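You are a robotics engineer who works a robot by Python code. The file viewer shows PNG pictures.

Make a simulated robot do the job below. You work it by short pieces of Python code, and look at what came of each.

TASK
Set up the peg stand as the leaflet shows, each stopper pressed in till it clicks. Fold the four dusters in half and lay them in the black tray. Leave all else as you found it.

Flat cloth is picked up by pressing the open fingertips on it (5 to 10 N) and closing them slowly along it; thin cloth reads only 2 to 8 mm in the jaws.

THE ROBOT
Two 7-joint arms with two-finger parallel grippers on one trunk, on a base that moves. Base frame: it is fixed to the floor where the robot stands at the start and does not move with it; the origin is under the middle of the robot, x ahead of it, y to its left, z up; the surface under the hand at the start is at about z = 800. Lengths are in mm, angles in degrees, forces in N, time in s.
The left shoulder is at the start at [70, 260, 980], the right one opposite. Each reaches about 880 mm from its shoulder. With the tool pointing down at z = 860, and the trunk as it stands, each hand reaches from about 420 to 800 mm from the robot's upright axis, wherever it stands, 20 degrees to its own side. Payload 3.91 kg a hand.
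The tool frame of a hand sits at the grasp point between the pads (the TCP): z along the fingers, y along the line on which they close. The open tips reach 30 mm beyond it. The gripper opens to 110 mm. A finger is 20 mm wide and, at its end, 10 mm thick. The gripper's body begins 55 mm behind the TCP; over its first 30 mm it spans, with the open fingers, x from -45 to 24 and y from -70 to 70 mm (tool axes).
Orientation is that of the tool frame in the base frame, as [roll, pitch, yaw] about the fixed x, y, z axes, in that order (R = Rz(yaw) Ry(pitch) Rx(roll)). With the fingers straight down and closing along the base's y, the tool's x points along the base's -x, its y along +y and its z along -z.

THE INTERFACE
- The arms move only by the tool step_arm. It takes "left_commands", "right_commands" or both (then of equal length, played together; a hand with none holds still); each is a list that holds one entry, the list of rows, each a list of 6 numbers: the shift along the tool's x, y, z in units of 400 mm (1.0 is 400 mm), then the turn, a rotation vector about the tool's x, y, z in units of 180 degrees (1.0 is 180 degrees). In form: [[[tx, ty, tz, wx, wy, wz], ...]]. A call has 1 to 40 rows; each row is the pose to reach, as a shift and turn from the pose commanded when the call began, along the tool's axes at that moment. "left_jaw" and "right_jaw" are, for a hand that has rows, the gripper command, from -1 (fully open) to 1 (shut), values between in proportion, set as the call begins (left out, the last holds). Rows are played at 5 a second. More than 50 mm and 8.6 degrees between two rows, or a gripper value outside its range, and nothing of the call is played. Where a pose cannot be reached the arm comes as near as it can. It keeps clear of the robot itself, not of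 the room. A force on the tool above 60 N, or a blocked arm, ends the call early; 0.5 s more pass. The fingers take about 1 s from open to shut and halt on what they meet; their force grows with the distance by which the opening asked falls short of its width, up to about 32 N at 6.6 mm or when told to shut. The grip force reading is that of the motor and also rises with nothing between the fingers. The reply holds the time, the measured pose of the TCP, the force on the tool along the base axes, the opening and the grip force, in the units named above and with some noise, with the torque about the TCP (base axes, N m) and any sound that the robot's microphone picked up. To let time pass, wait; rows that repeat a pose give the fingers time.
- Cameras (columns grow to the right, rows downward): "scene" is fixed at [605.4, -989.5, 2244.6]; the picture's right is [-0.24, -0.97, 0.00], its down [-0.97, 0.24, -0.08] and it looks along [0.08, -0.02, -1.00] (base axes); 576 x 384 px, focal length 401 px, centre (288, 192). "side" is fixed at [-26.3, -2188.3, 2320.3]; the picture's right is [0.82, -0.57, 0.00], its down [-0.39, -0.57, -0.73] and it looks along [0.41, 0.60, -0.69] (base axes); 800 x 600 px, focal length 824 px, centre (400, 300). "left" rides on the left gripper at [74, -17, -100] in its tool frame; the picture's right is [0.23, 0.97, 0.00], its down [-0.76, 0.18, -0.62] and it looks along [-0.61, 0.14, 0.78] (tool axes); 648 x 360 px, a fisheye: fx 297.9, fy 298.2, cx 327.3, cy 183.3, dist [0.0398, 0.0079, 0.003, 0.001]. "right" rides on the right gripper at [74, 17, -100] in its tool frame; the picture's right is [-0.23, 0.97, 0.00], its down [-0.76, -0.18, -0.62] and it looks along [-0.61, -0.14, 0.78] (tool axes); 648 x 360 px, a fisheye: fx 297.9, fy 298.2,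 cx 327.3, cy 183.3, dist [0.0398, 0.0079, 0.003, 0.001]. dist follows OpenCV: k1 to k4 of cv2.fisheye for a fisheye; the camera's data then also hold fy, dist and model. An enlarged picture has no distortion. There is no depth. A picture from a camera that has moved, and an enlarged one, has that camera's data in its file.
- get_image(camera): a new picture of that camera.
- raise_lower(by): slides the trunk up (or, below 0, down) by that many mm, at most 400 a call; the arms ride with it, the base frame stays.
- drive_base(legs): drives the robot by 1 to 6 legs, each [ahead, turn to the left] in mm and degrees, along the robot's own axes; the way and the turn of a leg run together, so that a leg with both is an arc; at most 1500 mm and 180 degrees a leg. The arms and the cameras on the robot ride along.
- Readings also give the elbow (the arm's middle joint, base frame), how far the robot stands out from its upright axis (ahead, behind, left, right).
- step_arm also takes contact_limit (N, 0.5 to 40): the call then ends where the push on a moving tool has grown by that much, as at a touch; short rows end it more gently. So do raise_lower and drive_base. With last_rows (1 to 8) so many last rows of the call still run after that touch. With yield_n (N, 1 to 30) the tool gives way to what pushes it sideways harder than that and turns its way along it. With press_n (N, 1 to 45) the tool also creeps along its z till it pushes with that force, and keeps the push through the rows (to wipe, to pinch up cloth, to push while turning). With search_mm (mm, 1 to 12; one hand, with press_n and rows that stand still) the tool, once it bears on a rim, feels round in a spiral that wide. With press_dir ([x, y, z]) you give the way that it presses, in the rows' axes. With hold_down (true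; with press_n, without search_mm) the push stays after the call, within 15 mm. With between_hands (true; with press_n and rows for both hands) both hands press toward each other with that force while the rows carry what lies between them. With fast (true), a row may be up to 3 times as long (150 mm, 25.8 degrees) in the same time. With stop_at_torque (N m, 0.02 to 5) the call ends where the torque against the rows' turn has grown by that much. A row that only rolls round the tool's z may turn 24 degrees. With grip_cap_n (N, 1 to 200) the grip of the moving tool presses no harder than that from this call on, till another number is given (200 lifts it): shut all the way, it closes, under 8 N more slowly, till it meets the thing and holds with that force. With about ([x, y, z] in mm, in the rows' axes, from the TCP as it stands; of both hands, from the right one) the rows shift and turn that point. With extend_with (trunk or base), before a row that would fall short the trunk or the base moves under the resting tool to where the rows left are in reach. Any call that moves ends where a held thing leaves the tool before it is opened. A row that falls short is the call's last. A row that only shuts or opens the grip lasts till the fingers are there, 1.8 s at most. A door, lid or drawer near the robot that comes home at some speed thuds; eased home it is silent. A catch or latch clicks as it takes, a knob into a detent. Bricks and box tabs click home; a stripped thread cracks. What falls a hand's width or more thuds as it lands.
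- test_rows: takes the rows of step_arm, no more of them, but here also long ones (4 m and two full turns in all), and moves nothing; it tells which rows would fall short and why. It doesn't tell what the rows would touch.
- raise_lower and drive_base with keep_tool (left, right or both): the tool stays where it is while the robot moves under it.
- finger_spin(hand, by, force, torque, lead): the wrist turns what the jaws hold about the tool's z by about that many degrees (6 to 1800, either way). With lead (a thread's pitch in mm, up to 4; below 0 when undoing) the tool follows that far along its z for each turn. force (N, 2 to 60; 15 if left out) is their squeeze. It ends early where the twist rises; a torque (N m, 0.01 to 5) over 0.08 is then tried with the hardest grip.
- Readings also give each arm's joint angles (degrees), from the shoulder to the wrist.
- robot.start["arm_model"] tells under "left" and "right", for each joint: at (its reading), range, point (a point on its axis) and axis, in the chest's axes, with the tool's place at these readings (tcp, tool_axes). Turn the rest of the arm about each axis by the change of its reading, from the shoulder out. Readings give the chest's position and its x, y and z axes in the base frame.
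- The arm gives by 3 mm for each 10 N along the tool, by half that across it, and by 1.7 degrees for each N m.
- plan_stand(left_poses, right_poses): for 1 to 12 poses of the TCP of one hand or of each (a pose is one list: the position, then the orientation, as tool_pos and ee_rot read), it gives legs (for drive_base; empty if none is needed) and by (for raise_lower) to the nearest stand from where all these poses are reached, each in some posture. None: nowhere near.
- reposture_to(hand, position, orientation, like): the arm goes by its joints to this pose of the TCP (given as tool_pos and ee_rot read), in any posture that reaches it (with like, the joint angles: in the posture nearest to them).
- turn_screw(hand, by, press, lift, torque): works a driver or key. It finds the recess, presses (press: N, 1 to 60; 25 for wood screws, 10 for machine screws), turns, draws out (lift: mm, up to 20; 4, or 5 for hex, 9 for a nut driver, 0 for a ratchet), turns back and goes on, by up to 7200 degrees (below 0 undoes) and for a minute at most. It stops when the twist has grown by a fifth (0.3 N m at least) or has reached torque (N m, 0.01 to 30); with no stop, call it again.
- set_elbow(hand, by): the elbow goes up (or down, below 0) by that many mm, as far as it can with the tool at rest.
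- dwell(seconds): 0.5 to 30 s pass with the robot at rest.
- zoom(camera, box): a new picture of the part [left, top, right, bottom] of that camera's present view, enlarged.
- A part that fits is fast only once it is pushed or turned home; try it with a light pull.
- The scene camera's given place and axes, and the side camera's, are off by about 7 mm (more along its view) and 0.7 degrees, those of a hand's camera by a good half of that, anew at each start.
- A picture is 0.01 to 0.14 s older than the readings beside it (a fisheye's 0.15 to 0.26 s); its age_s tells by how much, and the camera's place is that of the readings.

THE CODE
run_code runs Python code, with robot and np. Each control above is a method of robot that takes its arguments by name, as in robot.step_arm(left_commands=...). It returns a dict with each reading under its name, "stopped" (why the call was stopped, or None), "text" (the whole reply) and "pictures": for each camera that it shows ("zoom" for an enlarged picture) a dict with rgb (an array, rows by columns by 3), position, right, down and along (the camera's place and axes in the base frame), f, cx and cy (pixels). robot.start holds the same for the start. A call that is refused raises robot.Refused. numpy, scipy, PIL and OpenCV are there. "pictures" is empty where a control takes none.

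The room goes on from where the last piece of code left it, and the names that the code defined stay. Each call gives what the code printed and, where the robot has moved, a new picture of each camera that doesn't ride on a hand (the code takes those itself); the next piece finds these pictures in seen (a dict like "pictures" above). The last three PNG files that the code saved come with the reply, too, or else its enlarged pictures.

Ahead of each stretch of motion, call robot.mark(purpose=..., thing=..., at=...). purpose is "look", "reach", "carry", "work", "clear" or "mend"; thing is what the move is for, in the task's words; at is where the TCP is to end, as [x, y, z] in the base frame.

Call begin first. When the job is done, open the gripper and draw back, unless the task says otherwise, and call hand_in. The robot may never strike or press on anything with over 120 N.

Request:
begin()

```text
The code runs in /workdir/runs/start0.
time: 0.0
left_tool_pos: [311.7, -55.3, 1084.8]
left_ee_rot: [179.9, 0.0, -179.9]
left_wrist_force: [0.0, 0.0, 0.0]
left_torque: [0.0, 0.0, 0.0]
left_width: 110.2
left_grasp_force: 0.1
left_joint angles: [158.2, -4.0, -99.1, 95.1, -60.2, 65.7, -157.5]
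left_elbow: [214.0, 203.0, 1326.0]
right_tool_pos: [385.1, -502.8, 1059.5]
right_ee_rot: [180.0, 0.0, 179.9]
right_wrist_force: [0.0, 0.0, 0.0]
right_torque: [0.0, 0.0, 0.0]
right_width: 110.2
right_grasp_force: 0.0
right_joint angles: [-5.5, 146.7, 7.6, 96.2, -78.7, 55.5, 109.2]
right_elbow: [131.0, -465.0, 1294.0]
trunk travel left (down, up): [-490.0, 450.0]
robot x, y, heading: [-2.4, 3.3, -0.1]
stands out: [430.0, 280.0, 320.0, 570.0]
chest position: [0.1, -0.2, 979.6]
chest axes: [[1.0, 0.0, -0.0001], [0.0, 1.0, 0.0002], [0.0001, -0.0002, 1.0]]
at 0 s; pictures: scene, side
```

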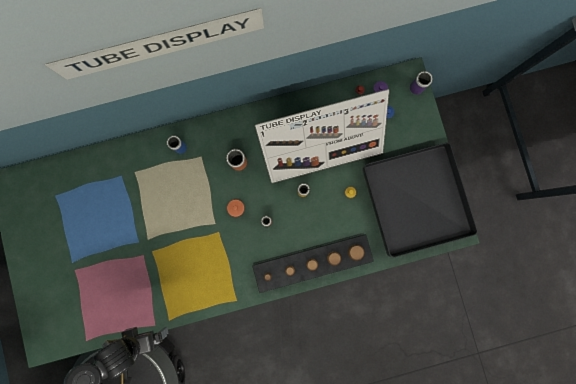

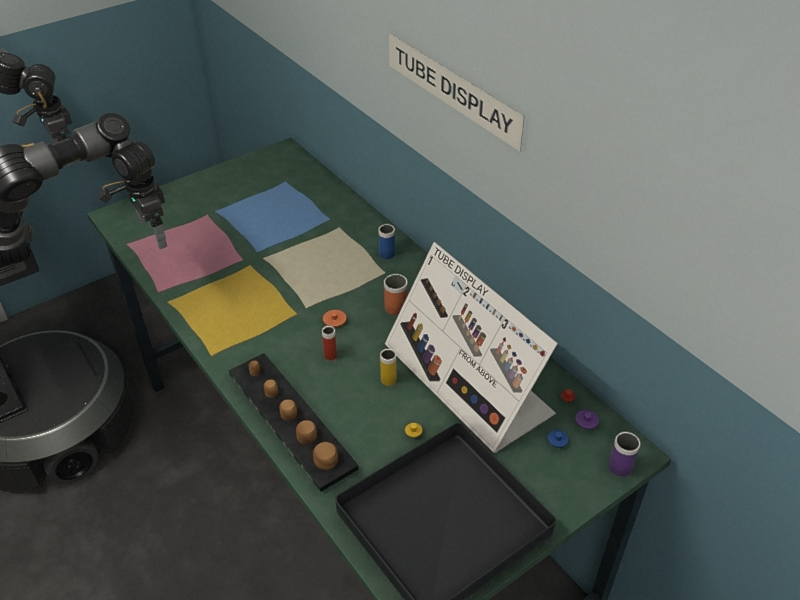

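```python
from PIL import Image
import cv2, json
print(robot.start.keys())
print(robot.start['arm_model'])
def save(p,name):
    Image.fromarray(p['rgb']).save(name)
r=robot.zoom(camera='scene',box=[250,85,400,185]); print(r['text']); z1=r['pictures']['zoom']; print(z1['rgb'].shape, {k:v for k,v in z1.items() if k!='rgb'})
save(z1,'a.png')
r=robot.zoom(camera='side',box=[370,230,580,460]); z2=r['pictures']['zoom']; save(z2,'b.png')
```

```text
dict_keys(['stopped', 'text', 'time', 'left_tool_pos', 'left_ee_rot', 'left_wrist_force', 'left_torque', 'left_width', 'left_grasp_force', 'left_joint angles', 'left_elbow', 'right_tool_pos', 'right_ee_rot', 'right_wrist_force', 'right_torque', 'right_width', 'right_grasp_force', 'right_joint angles', 'right_elbow', 'trunk travel left (down, up)', 'robot x, y, heading', 'stands out', 'chest position', 'chest axes', 'pictures', 'arm_model'])
{'left': {'at': [158.15, -4.05, -99.12, 95.09, -60.17, 65.72, -157.5], 'range': [[-66.0, 170.0], [-23.0, 147.0], [-147.0, 147.0], [2.0, 144.0], [-84.0, 84.0], [-115.0, 115.0], [-172.0, 172.0]], 'point': [[69.9, 188.0, 0.0], [69.9, 260.4, 0.0], [112.0, 252.4, 105.1], [214.1, 203.2, 346.6], [246.2, -27.9, 327.2], [311.5, -54.9, 295.3], [311.5, -54.9, 240.3]], 'axis': [[0.0, -1.0, 0.0002], [-0.9282, 0.0001, 0.372], [-0.3711, 0.0704, -0.9259], [0.9207, 0.158, -0.357], [-0.3804, 0.1575, -0.9113], [0.3819, 0.9242, 0.0003], [0.0003, -0.0005, 1.0]], 'slides': [False, False, False, False, False, False, False], 'tcp': [311.5, -54.8, 105.3], 'tool_axes': [[-1.0, -0.0009, 0.0003], [-0.0009, 1.0, 0.0005], [-0.0003, 0.0005, -1.0]]}, 'right': {'at': [-5.46, 146.65, 7.63, 96.16, -78.7, 55.5, 109.21], 'range': [[-66.0, 170.0], [-23.0, 147.0], [-147.0, 147.0], [2.0, 144.0], [-84.0, 84.0], [-115.0, 115.0], [-172.0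, 172.0]], 'point': [[69.9, -187.6, 0.1], [69.9, -259.9, 0.1], [78.9, -322.3, 94.5], [130.8, -464.4, 314.2], [363.8, -441.8, 314.0], [384.8, -502.1, 270.2], [384.8, -502.2, 215.2]], 'axis': [[0.0, -1.0, 0.0002], [-0.9955, 0.0, 0.0951], [0.0795, -0.5495, 0.8317], [-0.0803, 0.8281, 0.5548], [0.1856, -0.5345, 0.8246], [0.9446, 0.3281, 0.0001], [0.0003, -0.0008, -1.0]], 'slides': [False, False, False, False, False, False, False], 'tcp': [384.9, -502.3, 80.2], 'tool_axes': [[-1.0, 0.001, -0.0003], [0.001, 1.0, -0.0008], [0.0003, -0.0008, -1.0]]}}
3.84 times; it has an f, cx and cy of its own
(384, 576, 3) {'position': array([ 605.4, -989.5, 2244.6]), 'right': array([-0.2379, -0.9713,  0.    ]), 'down': array([-0.9682,  0.2371, -0.0793]), 'along': array([ 0.077 , -0.0189, -0.9969]), 'f': 1539.4, 'cx': 145.9, 'cy': 410.9, 'age_s': 0.026}
at 0 s; pictures: a.png, b.png
```

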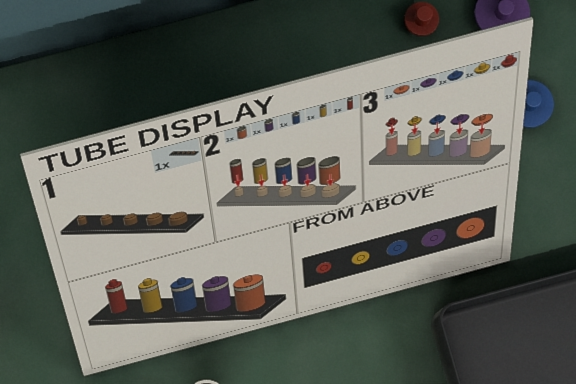

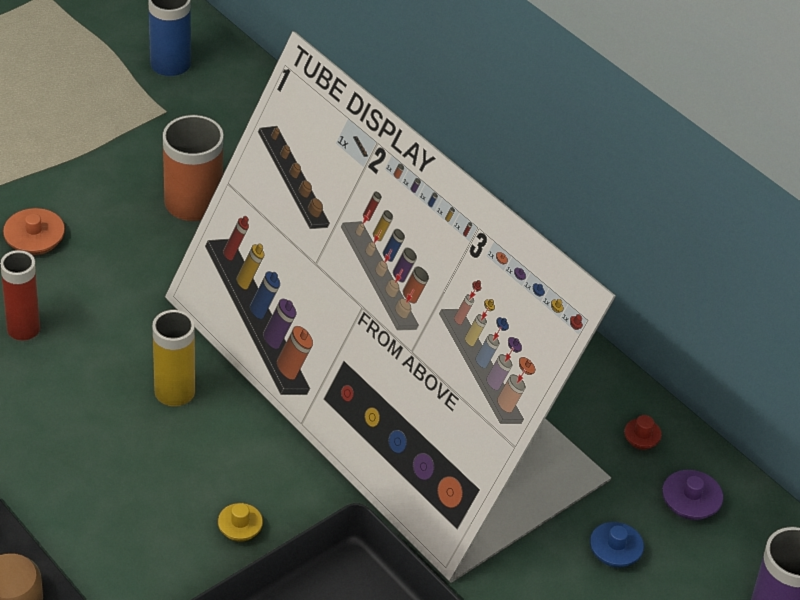

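```python
def zm(cam,box,name=None,up=1):
    r=robot.zoom(camera=cam,box=box); p=r['pictures']['zoom']
    if name:
        im=Image.fromarray(p['rgb'])
        if up!=1: im=im.resize((int(im.width*up),int(im.height*up)),Image.LANCZOS)
        im.save(name)
    return p
a=zm('scene',[295,100,391,164],'a.png',2)
b=zm('scene',[255,125,351,189],'b.png',2)
c=zm('side',[430,260,563,360],'c.png',1.5)
```

```text
at 0 s; pictures: a.png, b.png, c.png
```

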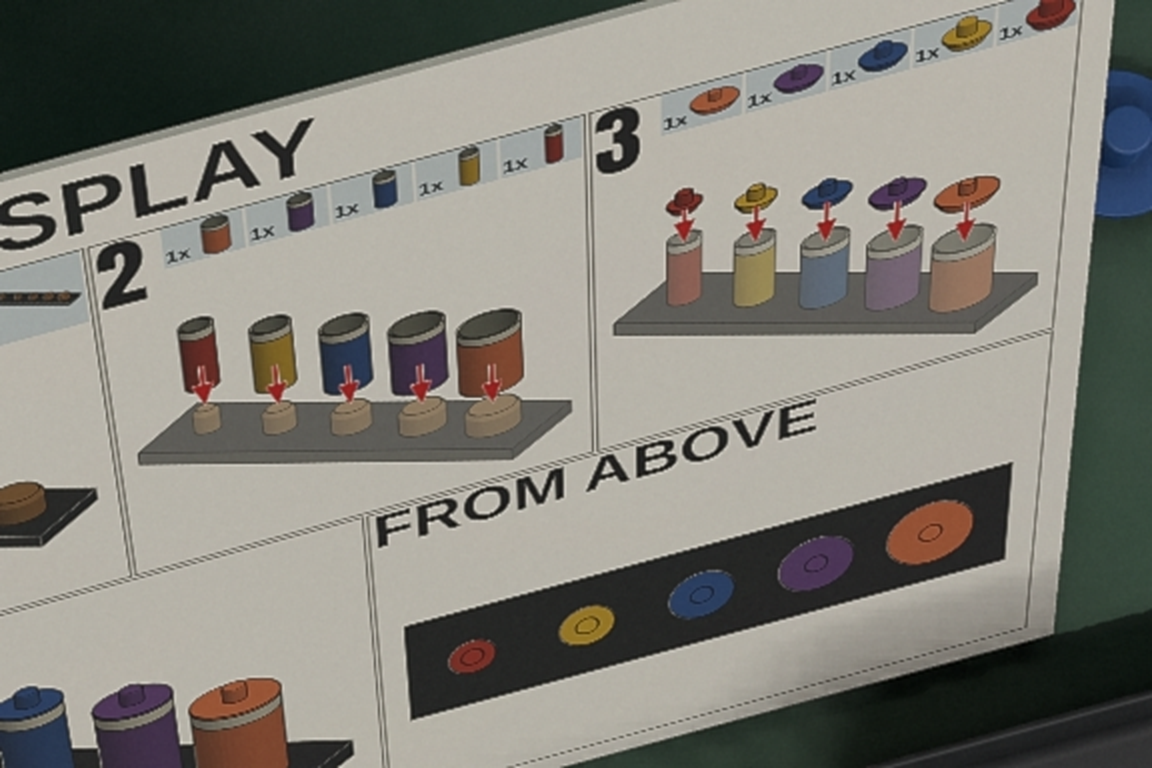

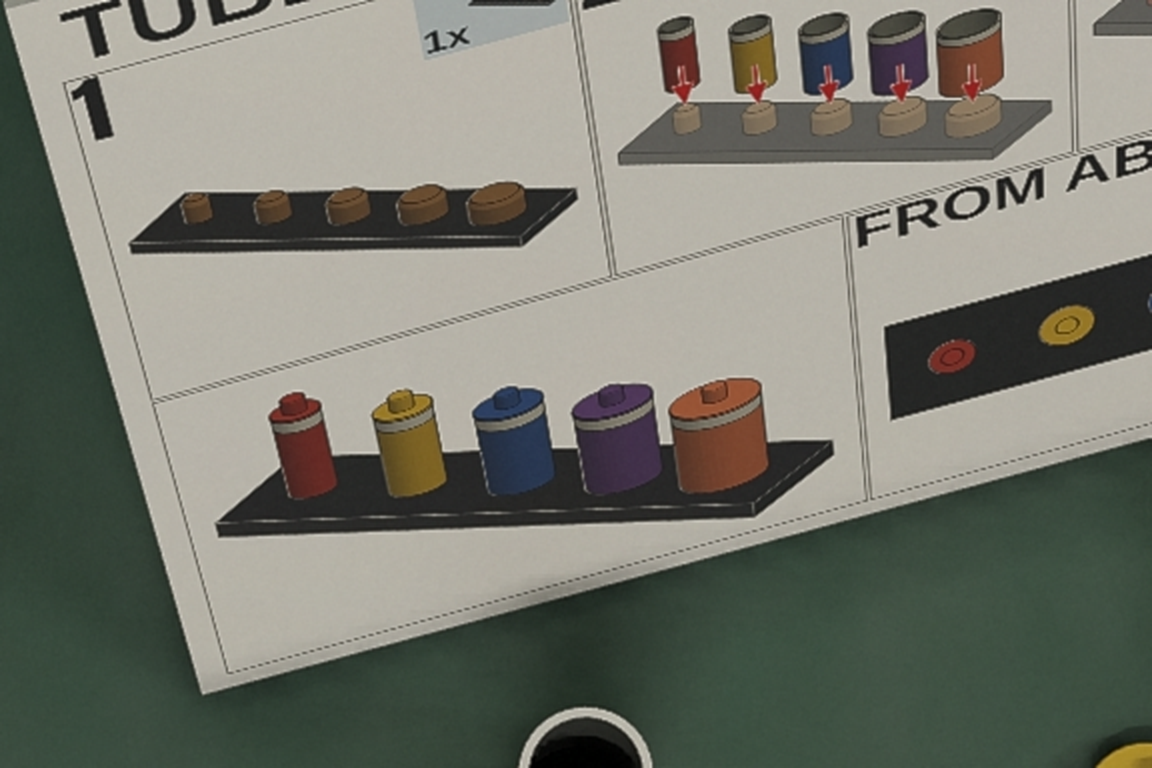

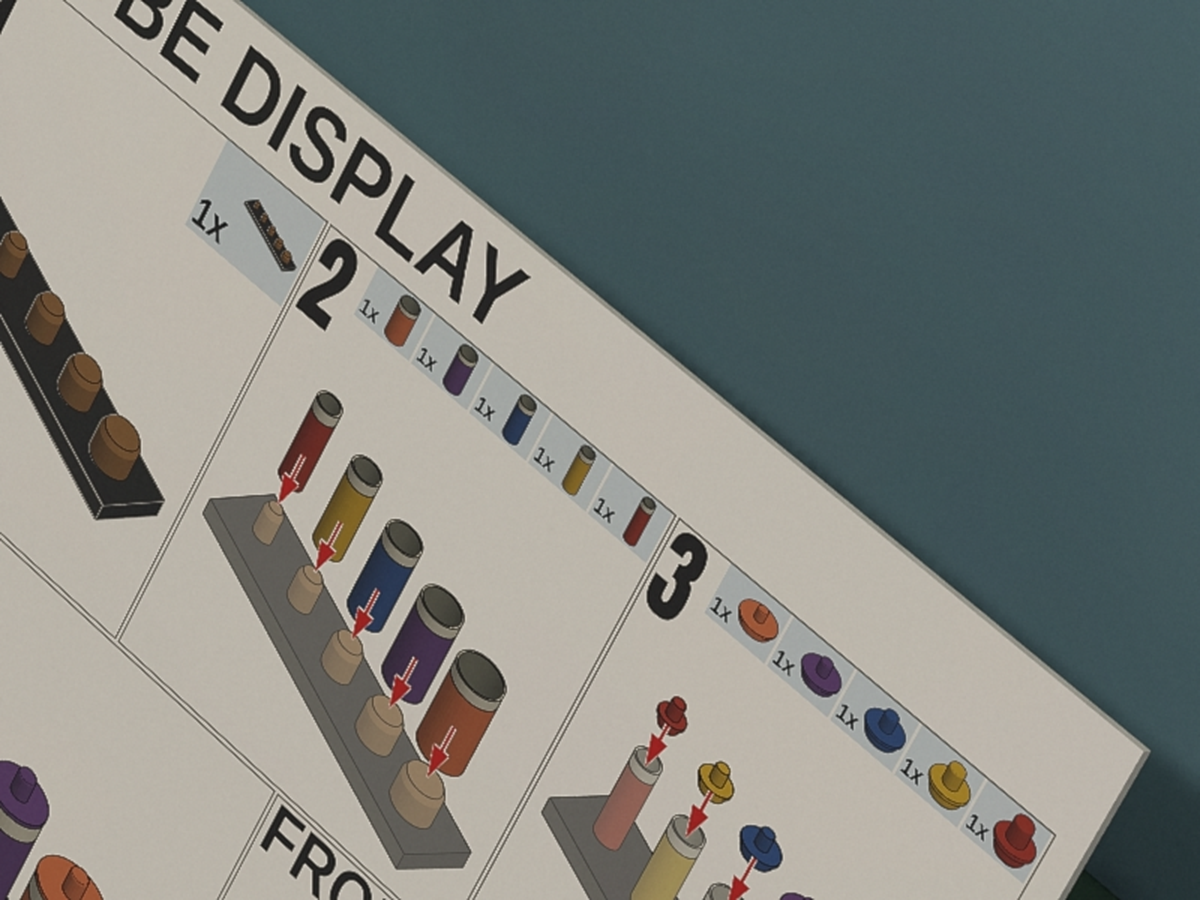

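```python
S1=zm('scene',[215,135,365,235],'a.png',2)
S2=zm('scene',[240,215,390,315],'b.png',2)
S3=zm('scene',[335,55,455,135],'c.png',2)
```

```text
at 0 s; pictures: a.png, b.png, c.png
```

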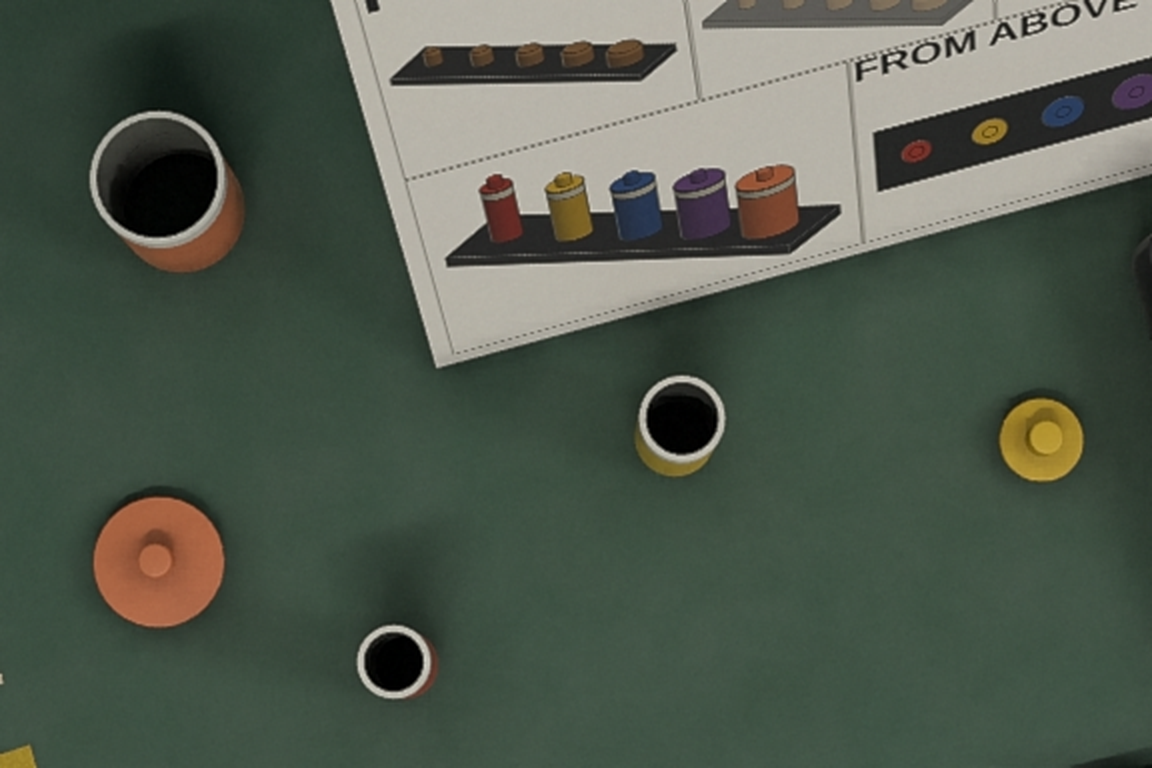

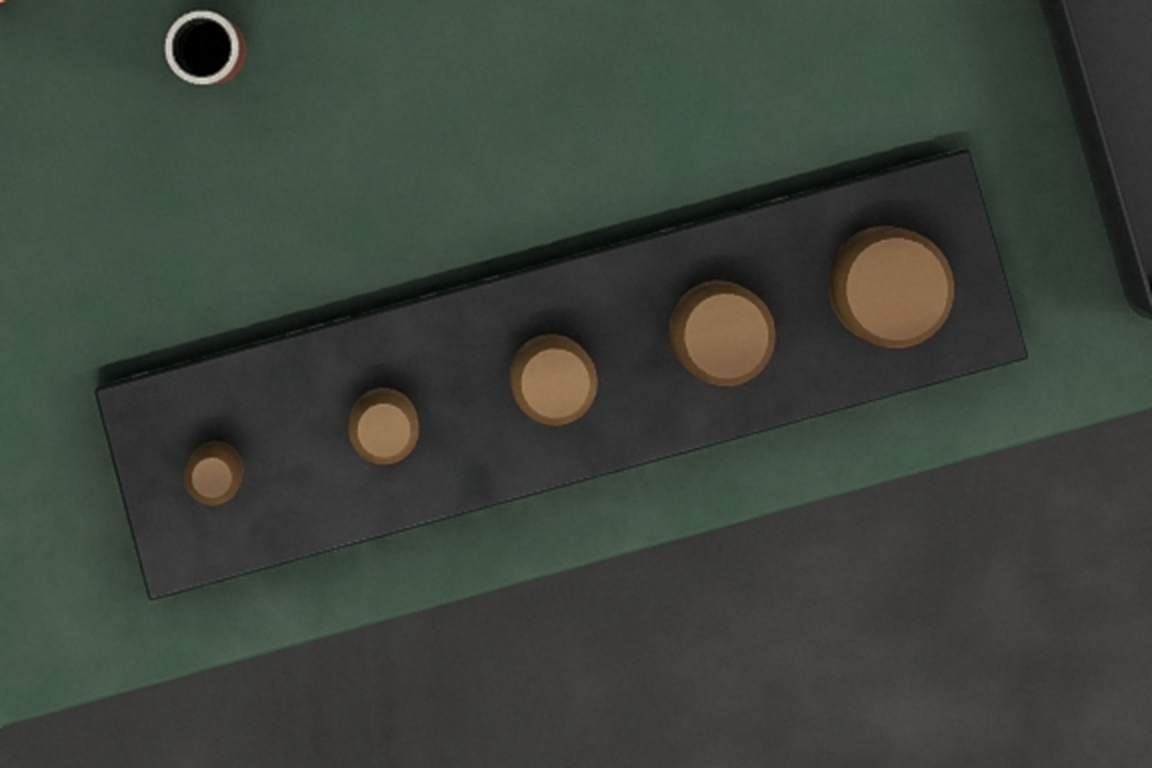

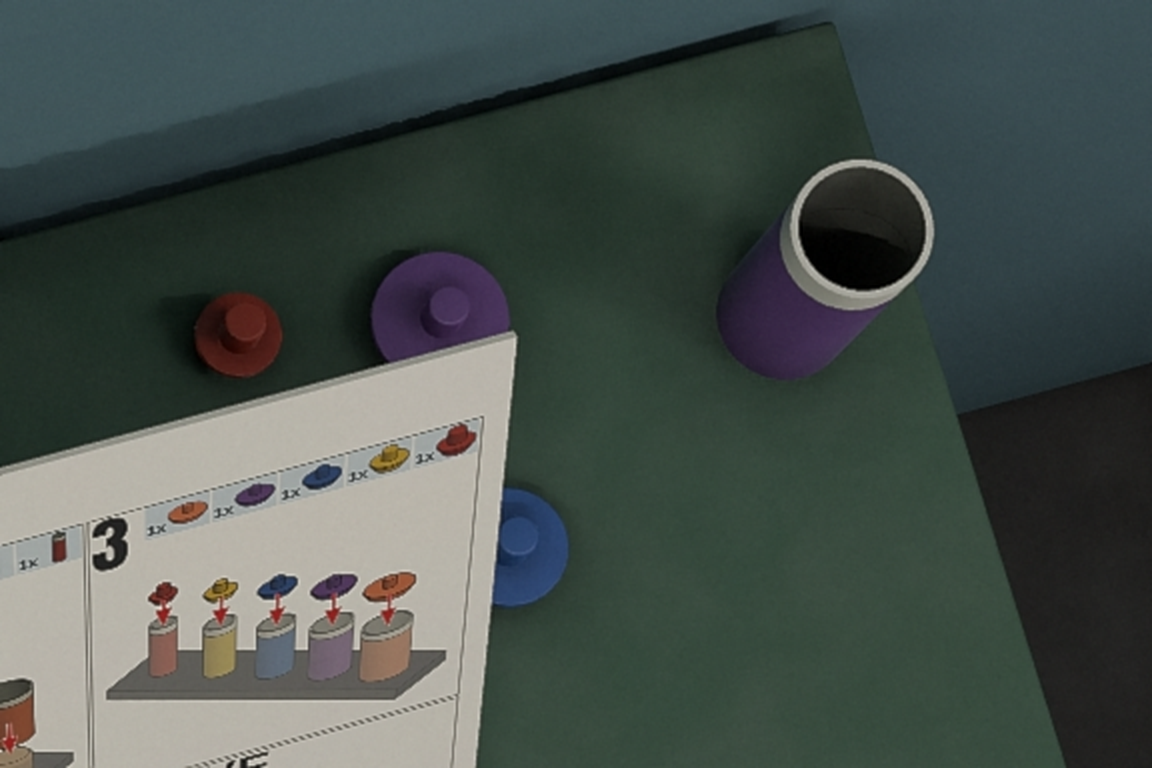

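```python
D1=zm('side',[280,215,520,395],'a.png',1.5)
D2=zm('side',[210,340,450,520],'b.png',1.5)
D3=zm('side',[490,360,690,510],'c.png',1.5)
```

```text
at 0 s; pictures: a.png, b.png, c.png
```

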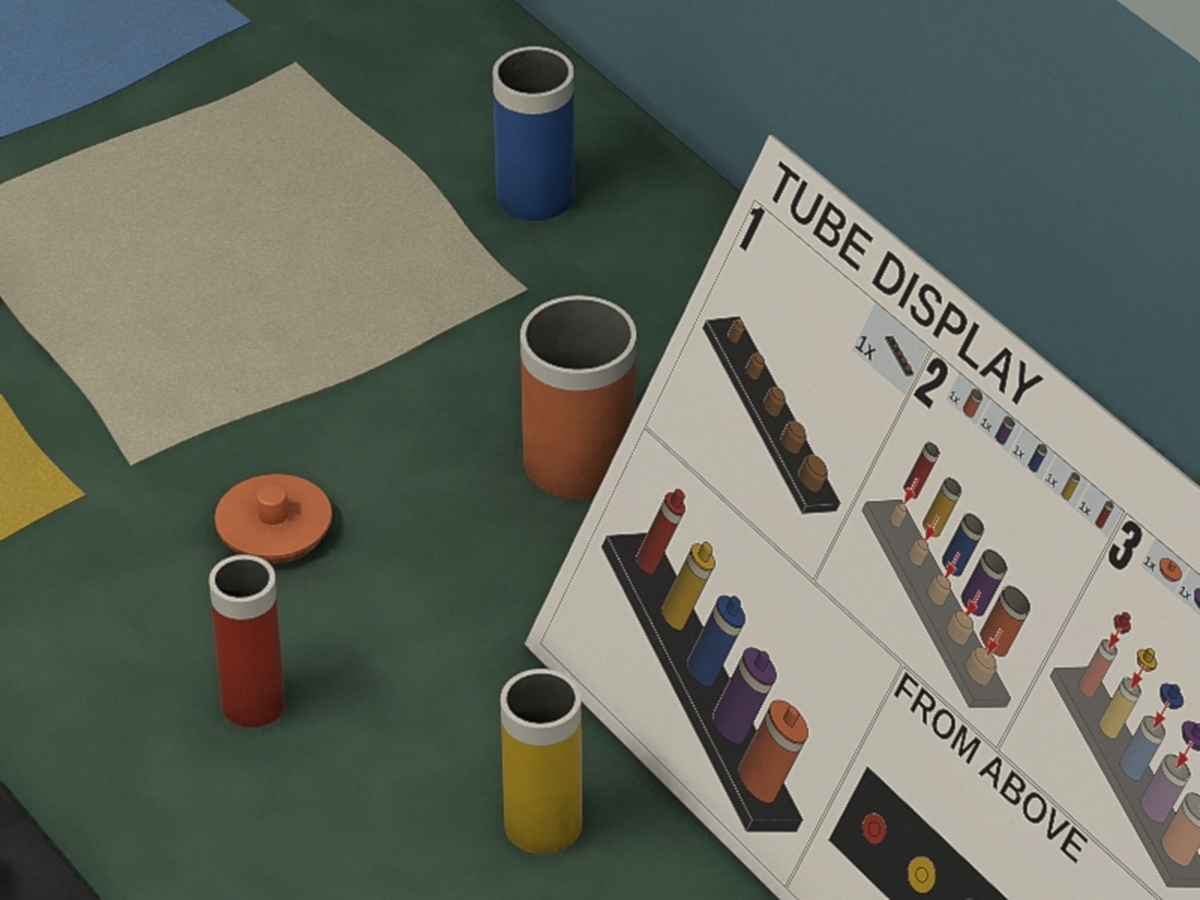

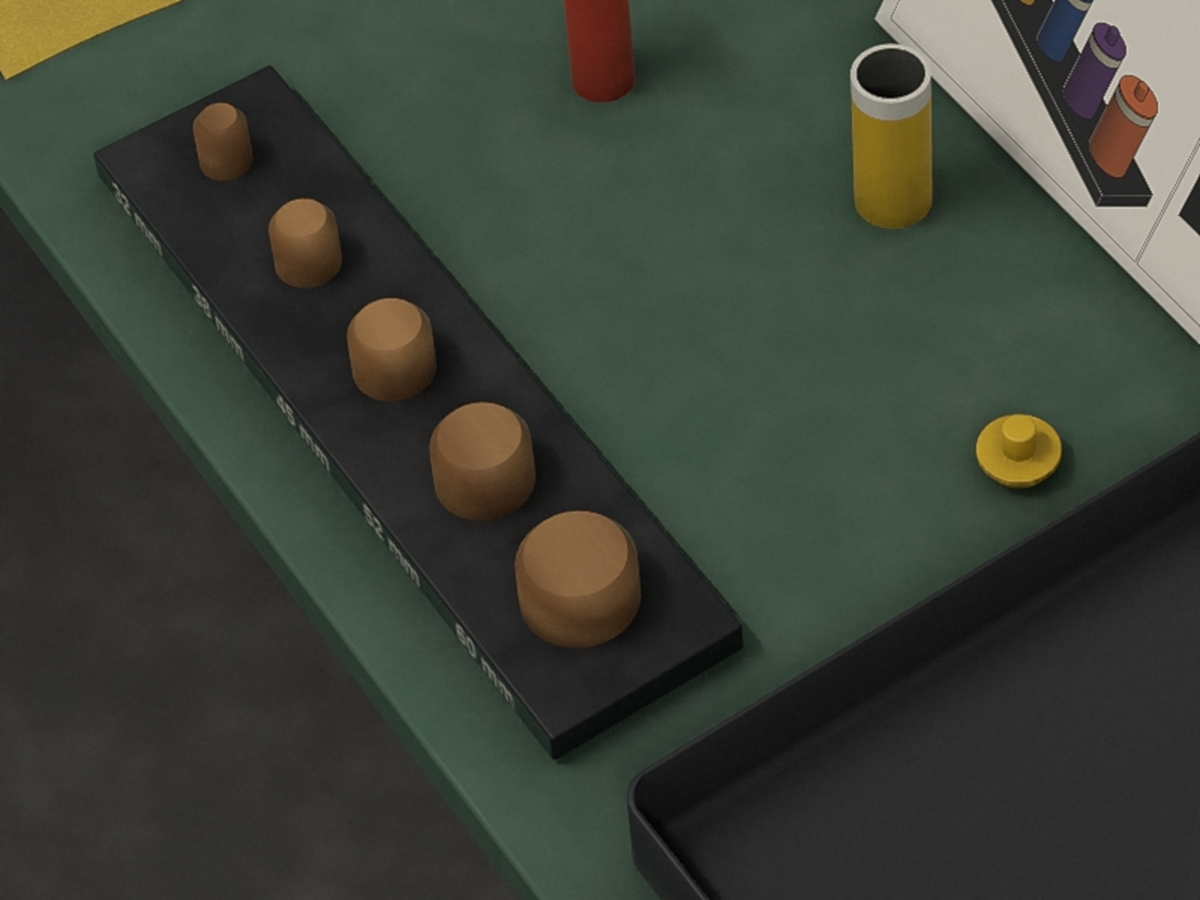

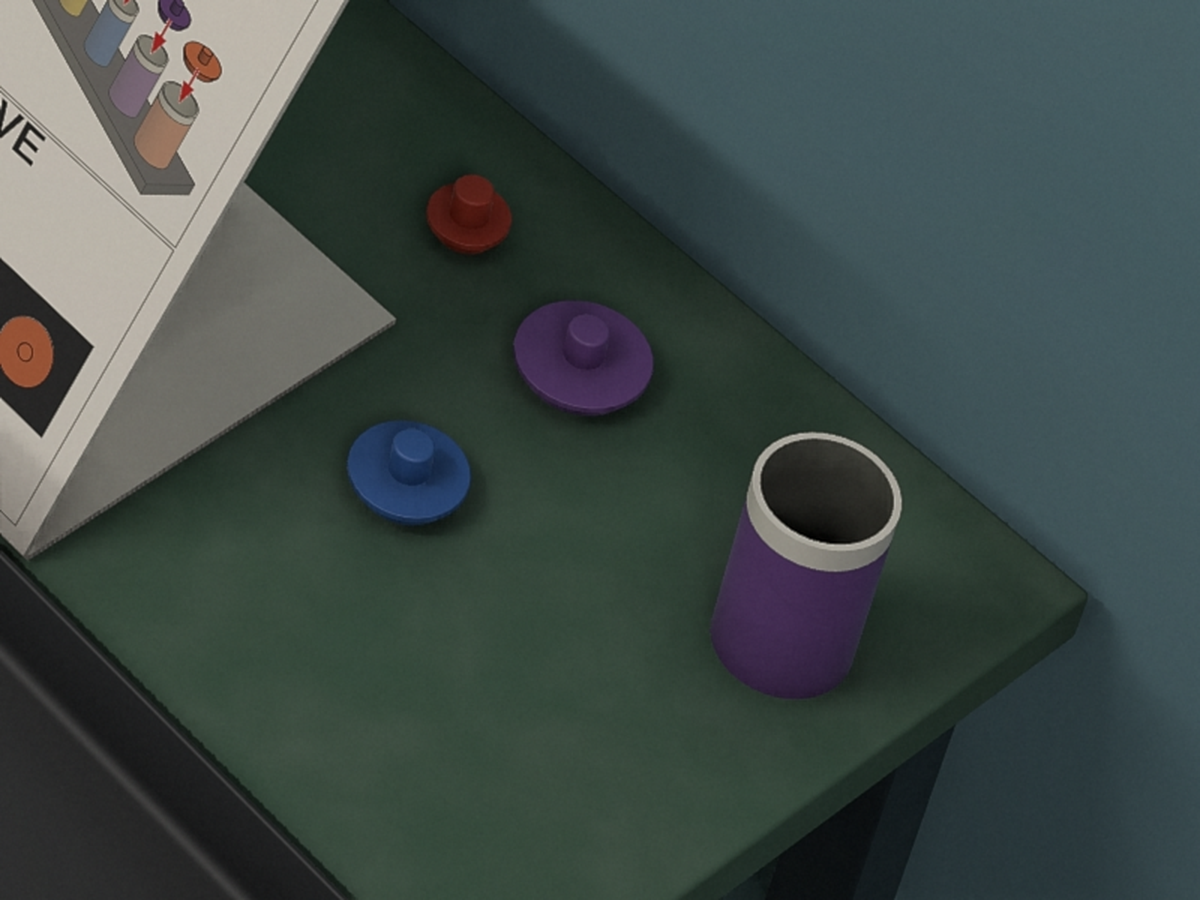

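```python
L0=robot.get_image(camera='left')['pictures']['left']; R0=robot.get_image(camera='right')['pictures']['right']
print({k:v for k,v in L0.items() if k!='rgb'}); print({k:v for k,v in R0.items() if k!='rgb'})
Image.fromarray(np.vstack([L0['rgb'],R0['rgb']])).resize((1296,1440),Image.LANCZOS).save('a.png')
C1=zm('scene',[20,140,320,340],'b.png',2)
C2=zm('side',[110,150,410,375],'c.png',1.5)
```

```text
{'position': array([ 238.1,  -72.5, 1185.1]), 'right': array([-2.281e-01,  9.736e-01,  9.000e-04]), 'down': array([0.7621, 0.1779, 0.6225]), 'along': array([ 0.6059,  0.1428, -0.7826]), 'f': 297.9, 'cx': 327.3, 'cy': 183.3, 'fy': 298.2, 'dist': array([0.0398, 0.0079, 0.003 , 0.001 ]), 'model': 'fisheye', 'age_s': 0.223}
{'position': array([ 310. , -485.5, 1160.8]), 'right': array([ 2.278e-01,  9.737e-01, -6.000e-04]), 'down': array([ 0.7618, -0.1779,  0.6231]), 'along': array([ 0.6065, -0.1424, -0.7822]), 'f': 297.9, 'cx': 327.3, 'cy': 183.3, 'fy': 298.2, 'dist': array([0.0398, 0.0079, 0.003 , 0.001 ]), 'model': 'fisheye', 'age_s': 0.19}
at 0 s; pictures: a.png, b.png, c.png
```

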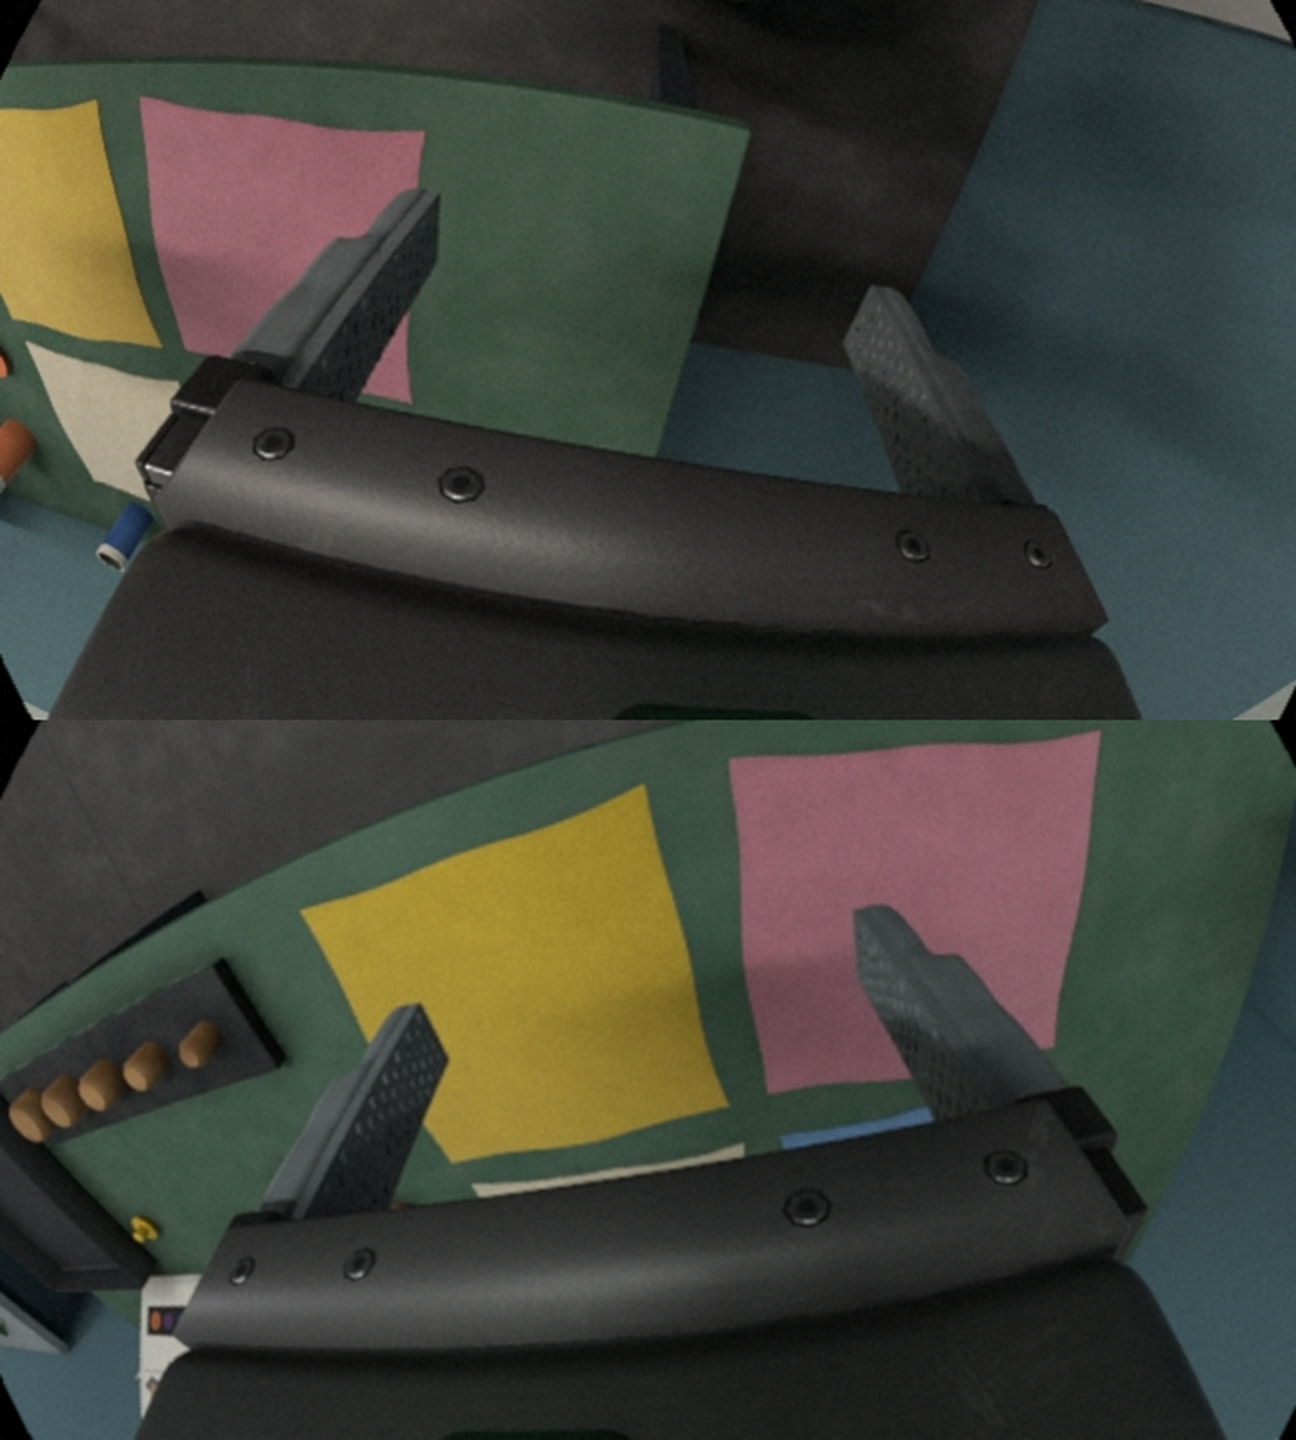

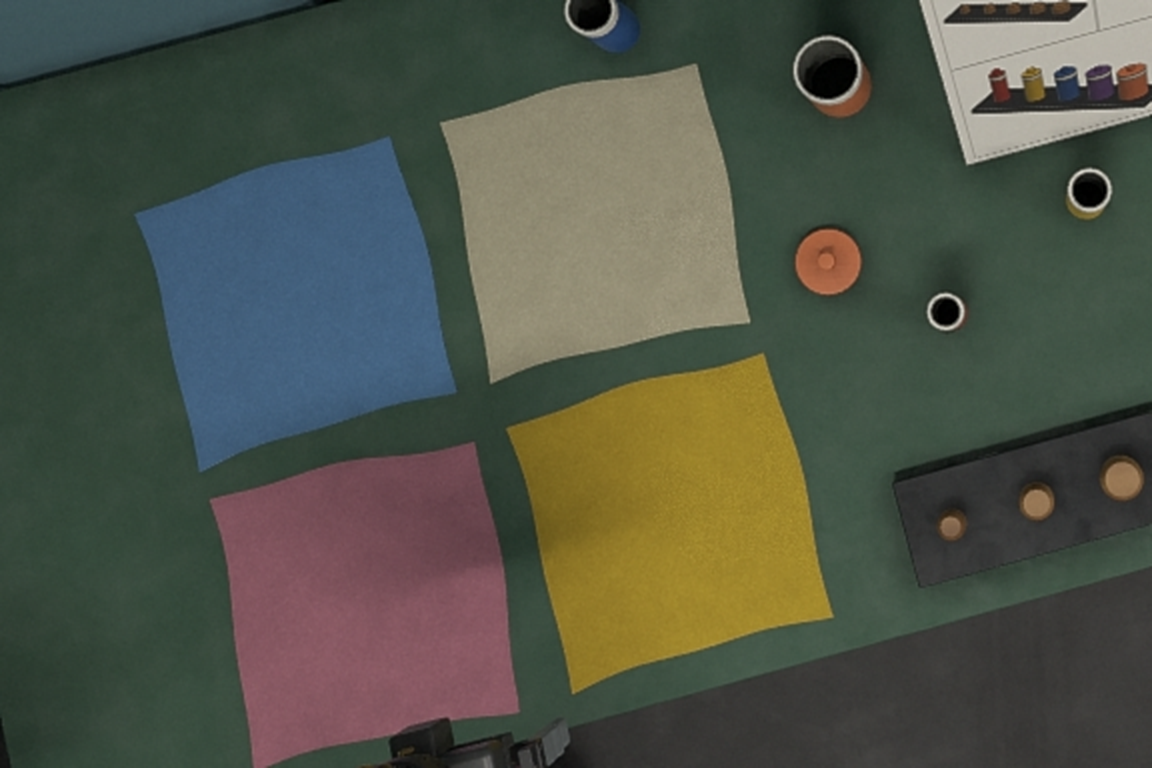

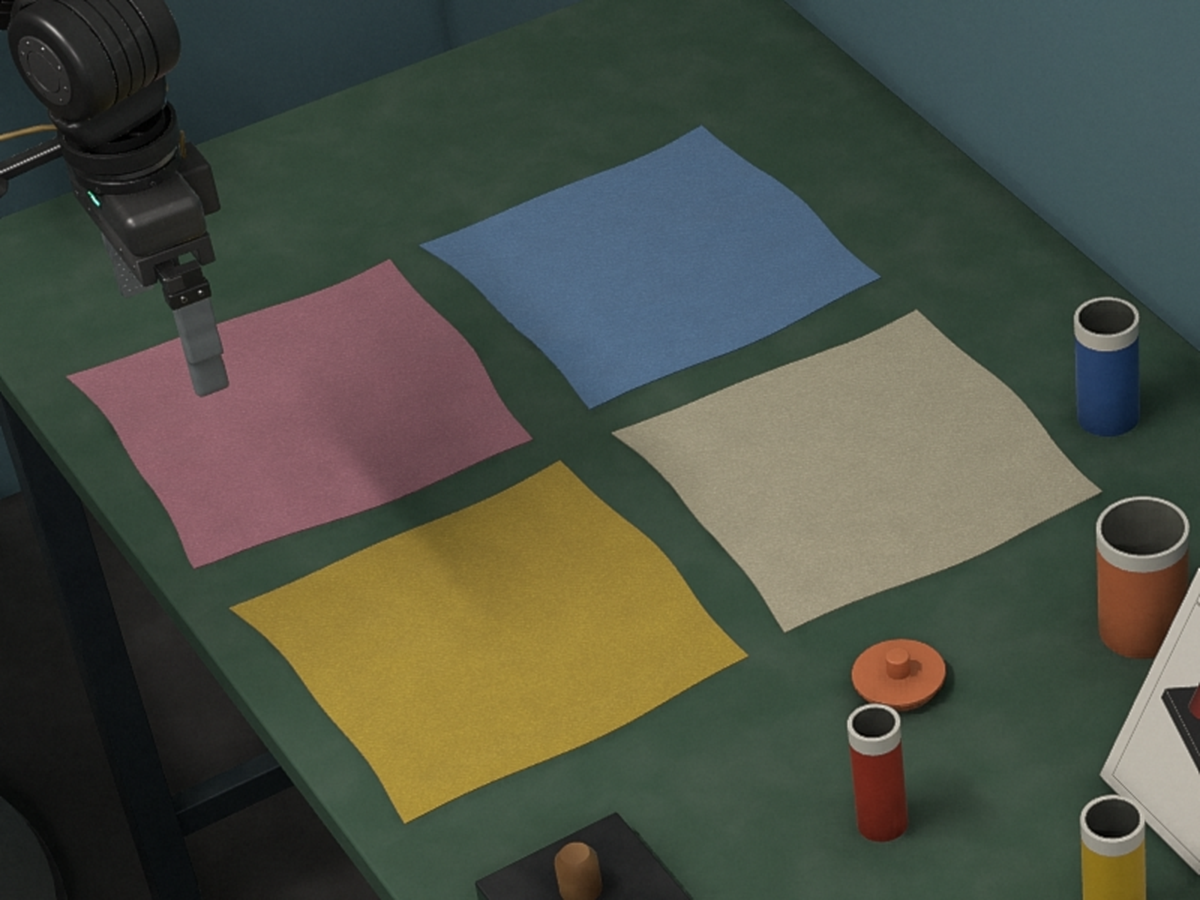

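```python
from scipy.spatial.transform import Rotation as Rot
from scipy.optimize import least_squares
np.set_printoptions(precision=1,suppress=True,linewidth=150)
def camR(p):
    M=np.array([p['right'],p['down'],p['along']],float).T
    U,_,Vt=np.linalg.svd(M); return U@Vt
def ray_c(p,u,v):
    x=(u-p['cx'])/p['f']; y=(v-p['cy'])/p.get('fy',p['f'])
    if p.get('model')=='fisheye':
        td=np.hypot(x,y); k=p['dist']; t=td
        for _ in range(20): t=td/(1+k[0]*t**2+k[1]*t**4+k[2]*t**6+k[3]*t**8)
        s=np.sin(t)/max(td,1e-9); return np.array([x*s,y*s,np.cos(t)])
    d=np.array([x,y,1.]); return d/np.linalg.norm(d)
def proj_c(p,c):
    c=np.atleast_2d(c)
    if p.get('model')=='fisheye':
        r=np.hypot(c[:,0],c[:,1]); t=np.arctan2(r,c[:,2]); k=p['dist']
        td=t*(1+k[0]*t**2+k[1]*t**4+k[2]*t**6+k[3]*t**8); s=td/np.maximum(r,1e-9)
        return np.c_[p['cx']+p['f']*c[:,0]*s,p['cy']+p['fy']*c[:,1]*s]
    return np.c_[p['cx']+p['f']*c[:,0]/c[:,2],p['cy']+p.get('fy',p['f'])*c[:,1]/c[:,2]]
def tri(obs):
    A=np.zeros((3,3));b=np.zeros(3);rs=[]
    for p,u,v in obs:
        d=camR(p)@ray_c(p,u,v); o=np.array(p['position']); M=np.eye(3)-np.outer(d,d);A+=M;b+=M@o;rs.append((o,M))
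    X=np.linalg.solve(A,b); return X,[round(np.linalg.norm(M@(X-o)),1) for o,M in rs]
O={}
def add(n,p,u,v,up): O.setdefault(n,[]).append((p,u/up,v/up))
for n,a,b in [('bl_fl',(135,213),(702,125)),('bl_fr',(389,137),(880,276)),('bl_nr',(457,393),(590,409)),('bl_nl',(200,472),(419,245)),
 ('be_fl',(440,123),(917,309)),('be_fr',(696,64),(1102,491)),('be_nr',(750,322),(785,632)),('be_nl',(491,384),(611,433)),
 ('pk_fl',(210,499),(390,259)),('pk_fr',(474,442),(532,438)),('pk_nr',(519,712),(195,568)),
 ('ye_fl',(506,428),(560,460)),('ye_fr',(764,353),(748,656)),('ye_nr',(833,617),(406,823)),('ye_nl',(573,694),(229,608))]:
    add(n,C1,*a,2); add(n,C2,*b,1.5)
add('pk_nl',C2,66,377,1.5)
add('t_or',S1,158.5,179.5,2); add('t_or',D1,578,333,1.5)
add('t_ye',S1,682,419,2); add('t_ye',D1,540.5,697,1.5)
add('t_re',S1,394.5,662,2); add('t_re',D1,242,577,1.5)
add('t_bl',C1,591,12,2); add('t_bl',D1,533.5,70.5,1.5)
add('t_pu',S3,862,227,2); add('t_pu',D3,826,491,1.5)
add('k_or',S1,155,560,2); add('k_or',D1,272,495,1.5)
add('k_ye',S1,1046,437,2); add('k_ye',D2,1019,429,1.5)
add('k_re',S3,245,322,2); add('k_re',D3,474,190,1.5)
add('k_pu',S3,449,306,2); add('k_pu',D3,588,330,1.5)
add('k_bl',S3,518,537,2); add('k_bl',D3,412,445,1.5)
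for n,a,b in [('p_re',(211,477),(220,117)),('p_ye',(383,430),(303,218)),('p_bl',(555,383),(390,325)),('p_pu',(726.5,335.5),(482,436)),('p_or',(898,288),(578,553)),
  ('b_fl',(96,391),(271,66)),('b_nl',(150,599),(95,153)),('b_nr',(1027,357),(553,740)),('b_fr',(969,151),(742,625))]:
    add(n,S2,*a,2); add(n,D2,*b,1.5)
add('tab_fr',S3,833,23,2); add('tab_fr',D3,1088,595,1.5)
add('lf_bl',S1,437,368,2); add('lf_bl',D1,525,645,1.5)
for n,o in O.items():
    if len(o)>1: print(n,*tri(o))
```

```text
bl_fl [ 904.9 -189.1  788.4] [np.float64(2.7), np.float64(2.7)]
bl_fr [ 919.2 -439.3  790.2] [np.float64(1.5), np.float64(1.5)]
bl_nr [ 668.  -450.2  786. ] [np.float64(0.9), np.float64(0.9)]
bl_nl [ 652.5 -198.2  782.5] [np.float64(2.1), np.float64(2.1)]
be_fl [ 921.  -489.4  790.4] [np.float64(1.3), np.float64(1.3)]
be_fr [ 918.8 -739.3  792.4] [np.float64(0.2), np.float64(0.2)]
be_nr [ 667.6 -733.4  787.6] [np.float64(0.5), np.float64(0.5)]
be_nl [ 668.3 -482.9  786.1] [np.float64(1.3), np.float64(1.3)]
pk_fl [ 625.9 -203.2  783.8] [np.float64(1.8), np.float64(1.8)]
pk_fr [ 619.2 -456.   786.1] [np.float64(1.3), np.float64(1.3)]
pk_nr [ 367.3 -443.4  781.8] [np.float64(0.2), np.float64(0.2)]
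ye_fl [ 625.  -487.7  785.2] [np.float64(1.1), np.float64(1.1)]
ye_fr [ 636.  -739.6  787.6] [np.float64(0.7), np.float64(0.7)]
ye_nr [ 383.3 -747.3  785.7] [np.float64(0.3), np.float64(0.3)]
ye_nl [ 371.  -495.6  782.7] [np.float64(0.8), np.float64(0.8)]
t_or [ 865.7 -868.2  882.1] [np.float64(0.2), np.float64(0.2)]
t_ye [  706.3 -1069.9   880.3] [np.float64(0.2), np.float64(0.2)]
t_re [ 631.4 -920.1  879.4] [np.float64(0.4), np.float64(0.4)]
t_bl [ 967.6 -674.   883.1] [np.float64(0.1), np.float64(0.1)]
t_pu [  984.9 -1574.6   882.1] [np.float64(2.7), np.float64(2.7)]
k_or [ 705.  -819.8  814. ] [np.float64(0.5), np.float64(0.5)]
k_ye [  663.4 -1236.8   814.8] [np.float64(1.1), np.float64(1.1)]
k_re [ 1022.4 -1364.4   818.5] [np.float64(2.5), np.float64(2.5)]
k_pu [ 1010.  -1441.3   818.6] [np.float64(2.6), np.float64(2.6)]
k_bl [  917.2 -1443.7   818.1] [np.float64(2.4), np.float64(2.4)]
p_re [ 444.  -876.8  836.9] [np.float64(0.2), np.float64(0.2)]
p_ye [ 446.2 -957.4  837.7] [np.float64(0.5), np.float64(0.5)]
p_bl [  448.4 -1038.    837.9] [np.float64(0.8), np.float64(0.8)]
p_pu [  450.9 -1118.5   839. ] [np.float64(1.1), np.float64(1.1)]
p_or [  453.2 -1199.    840. ] [np.float64(1.1), np.float64(1.1)]
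b_fl [ 491.1 -831.8  804.5] [np.float64(0.2), np.float64(0.2)]
b_nl [ 392.9 -833.9  803.4] [np.float64(0.2), np.float64(0.2)]
b_nr [  405.  -1254.4   805.3] [np.float64(1.5), np.float64(1.5)]
b_fr [  503.2 -1251.8   807.9] [np.float64(1.4), np.float64(1.4)]
tab_fr [ 1092.8 -1625.    791.3] [np.float64(4.2), np.float64(4.2)]
lf_bl [ 763.9 -968.2  793.8] [np.float64(0.3), np.float64(0.3)]
at 0 s; pictures: none, as the robot has not moved
```

```python
import time
E1=zm('side',[0,20,400,520],'a.png',1.5)
E2=zm('side',[320,400,587,600],'b.png',1.5)
E3=zm('scene',[330,130,540,270],'c.png',2)
```

```text
at 0 s; pictures: a.png, b.png, c.png
```

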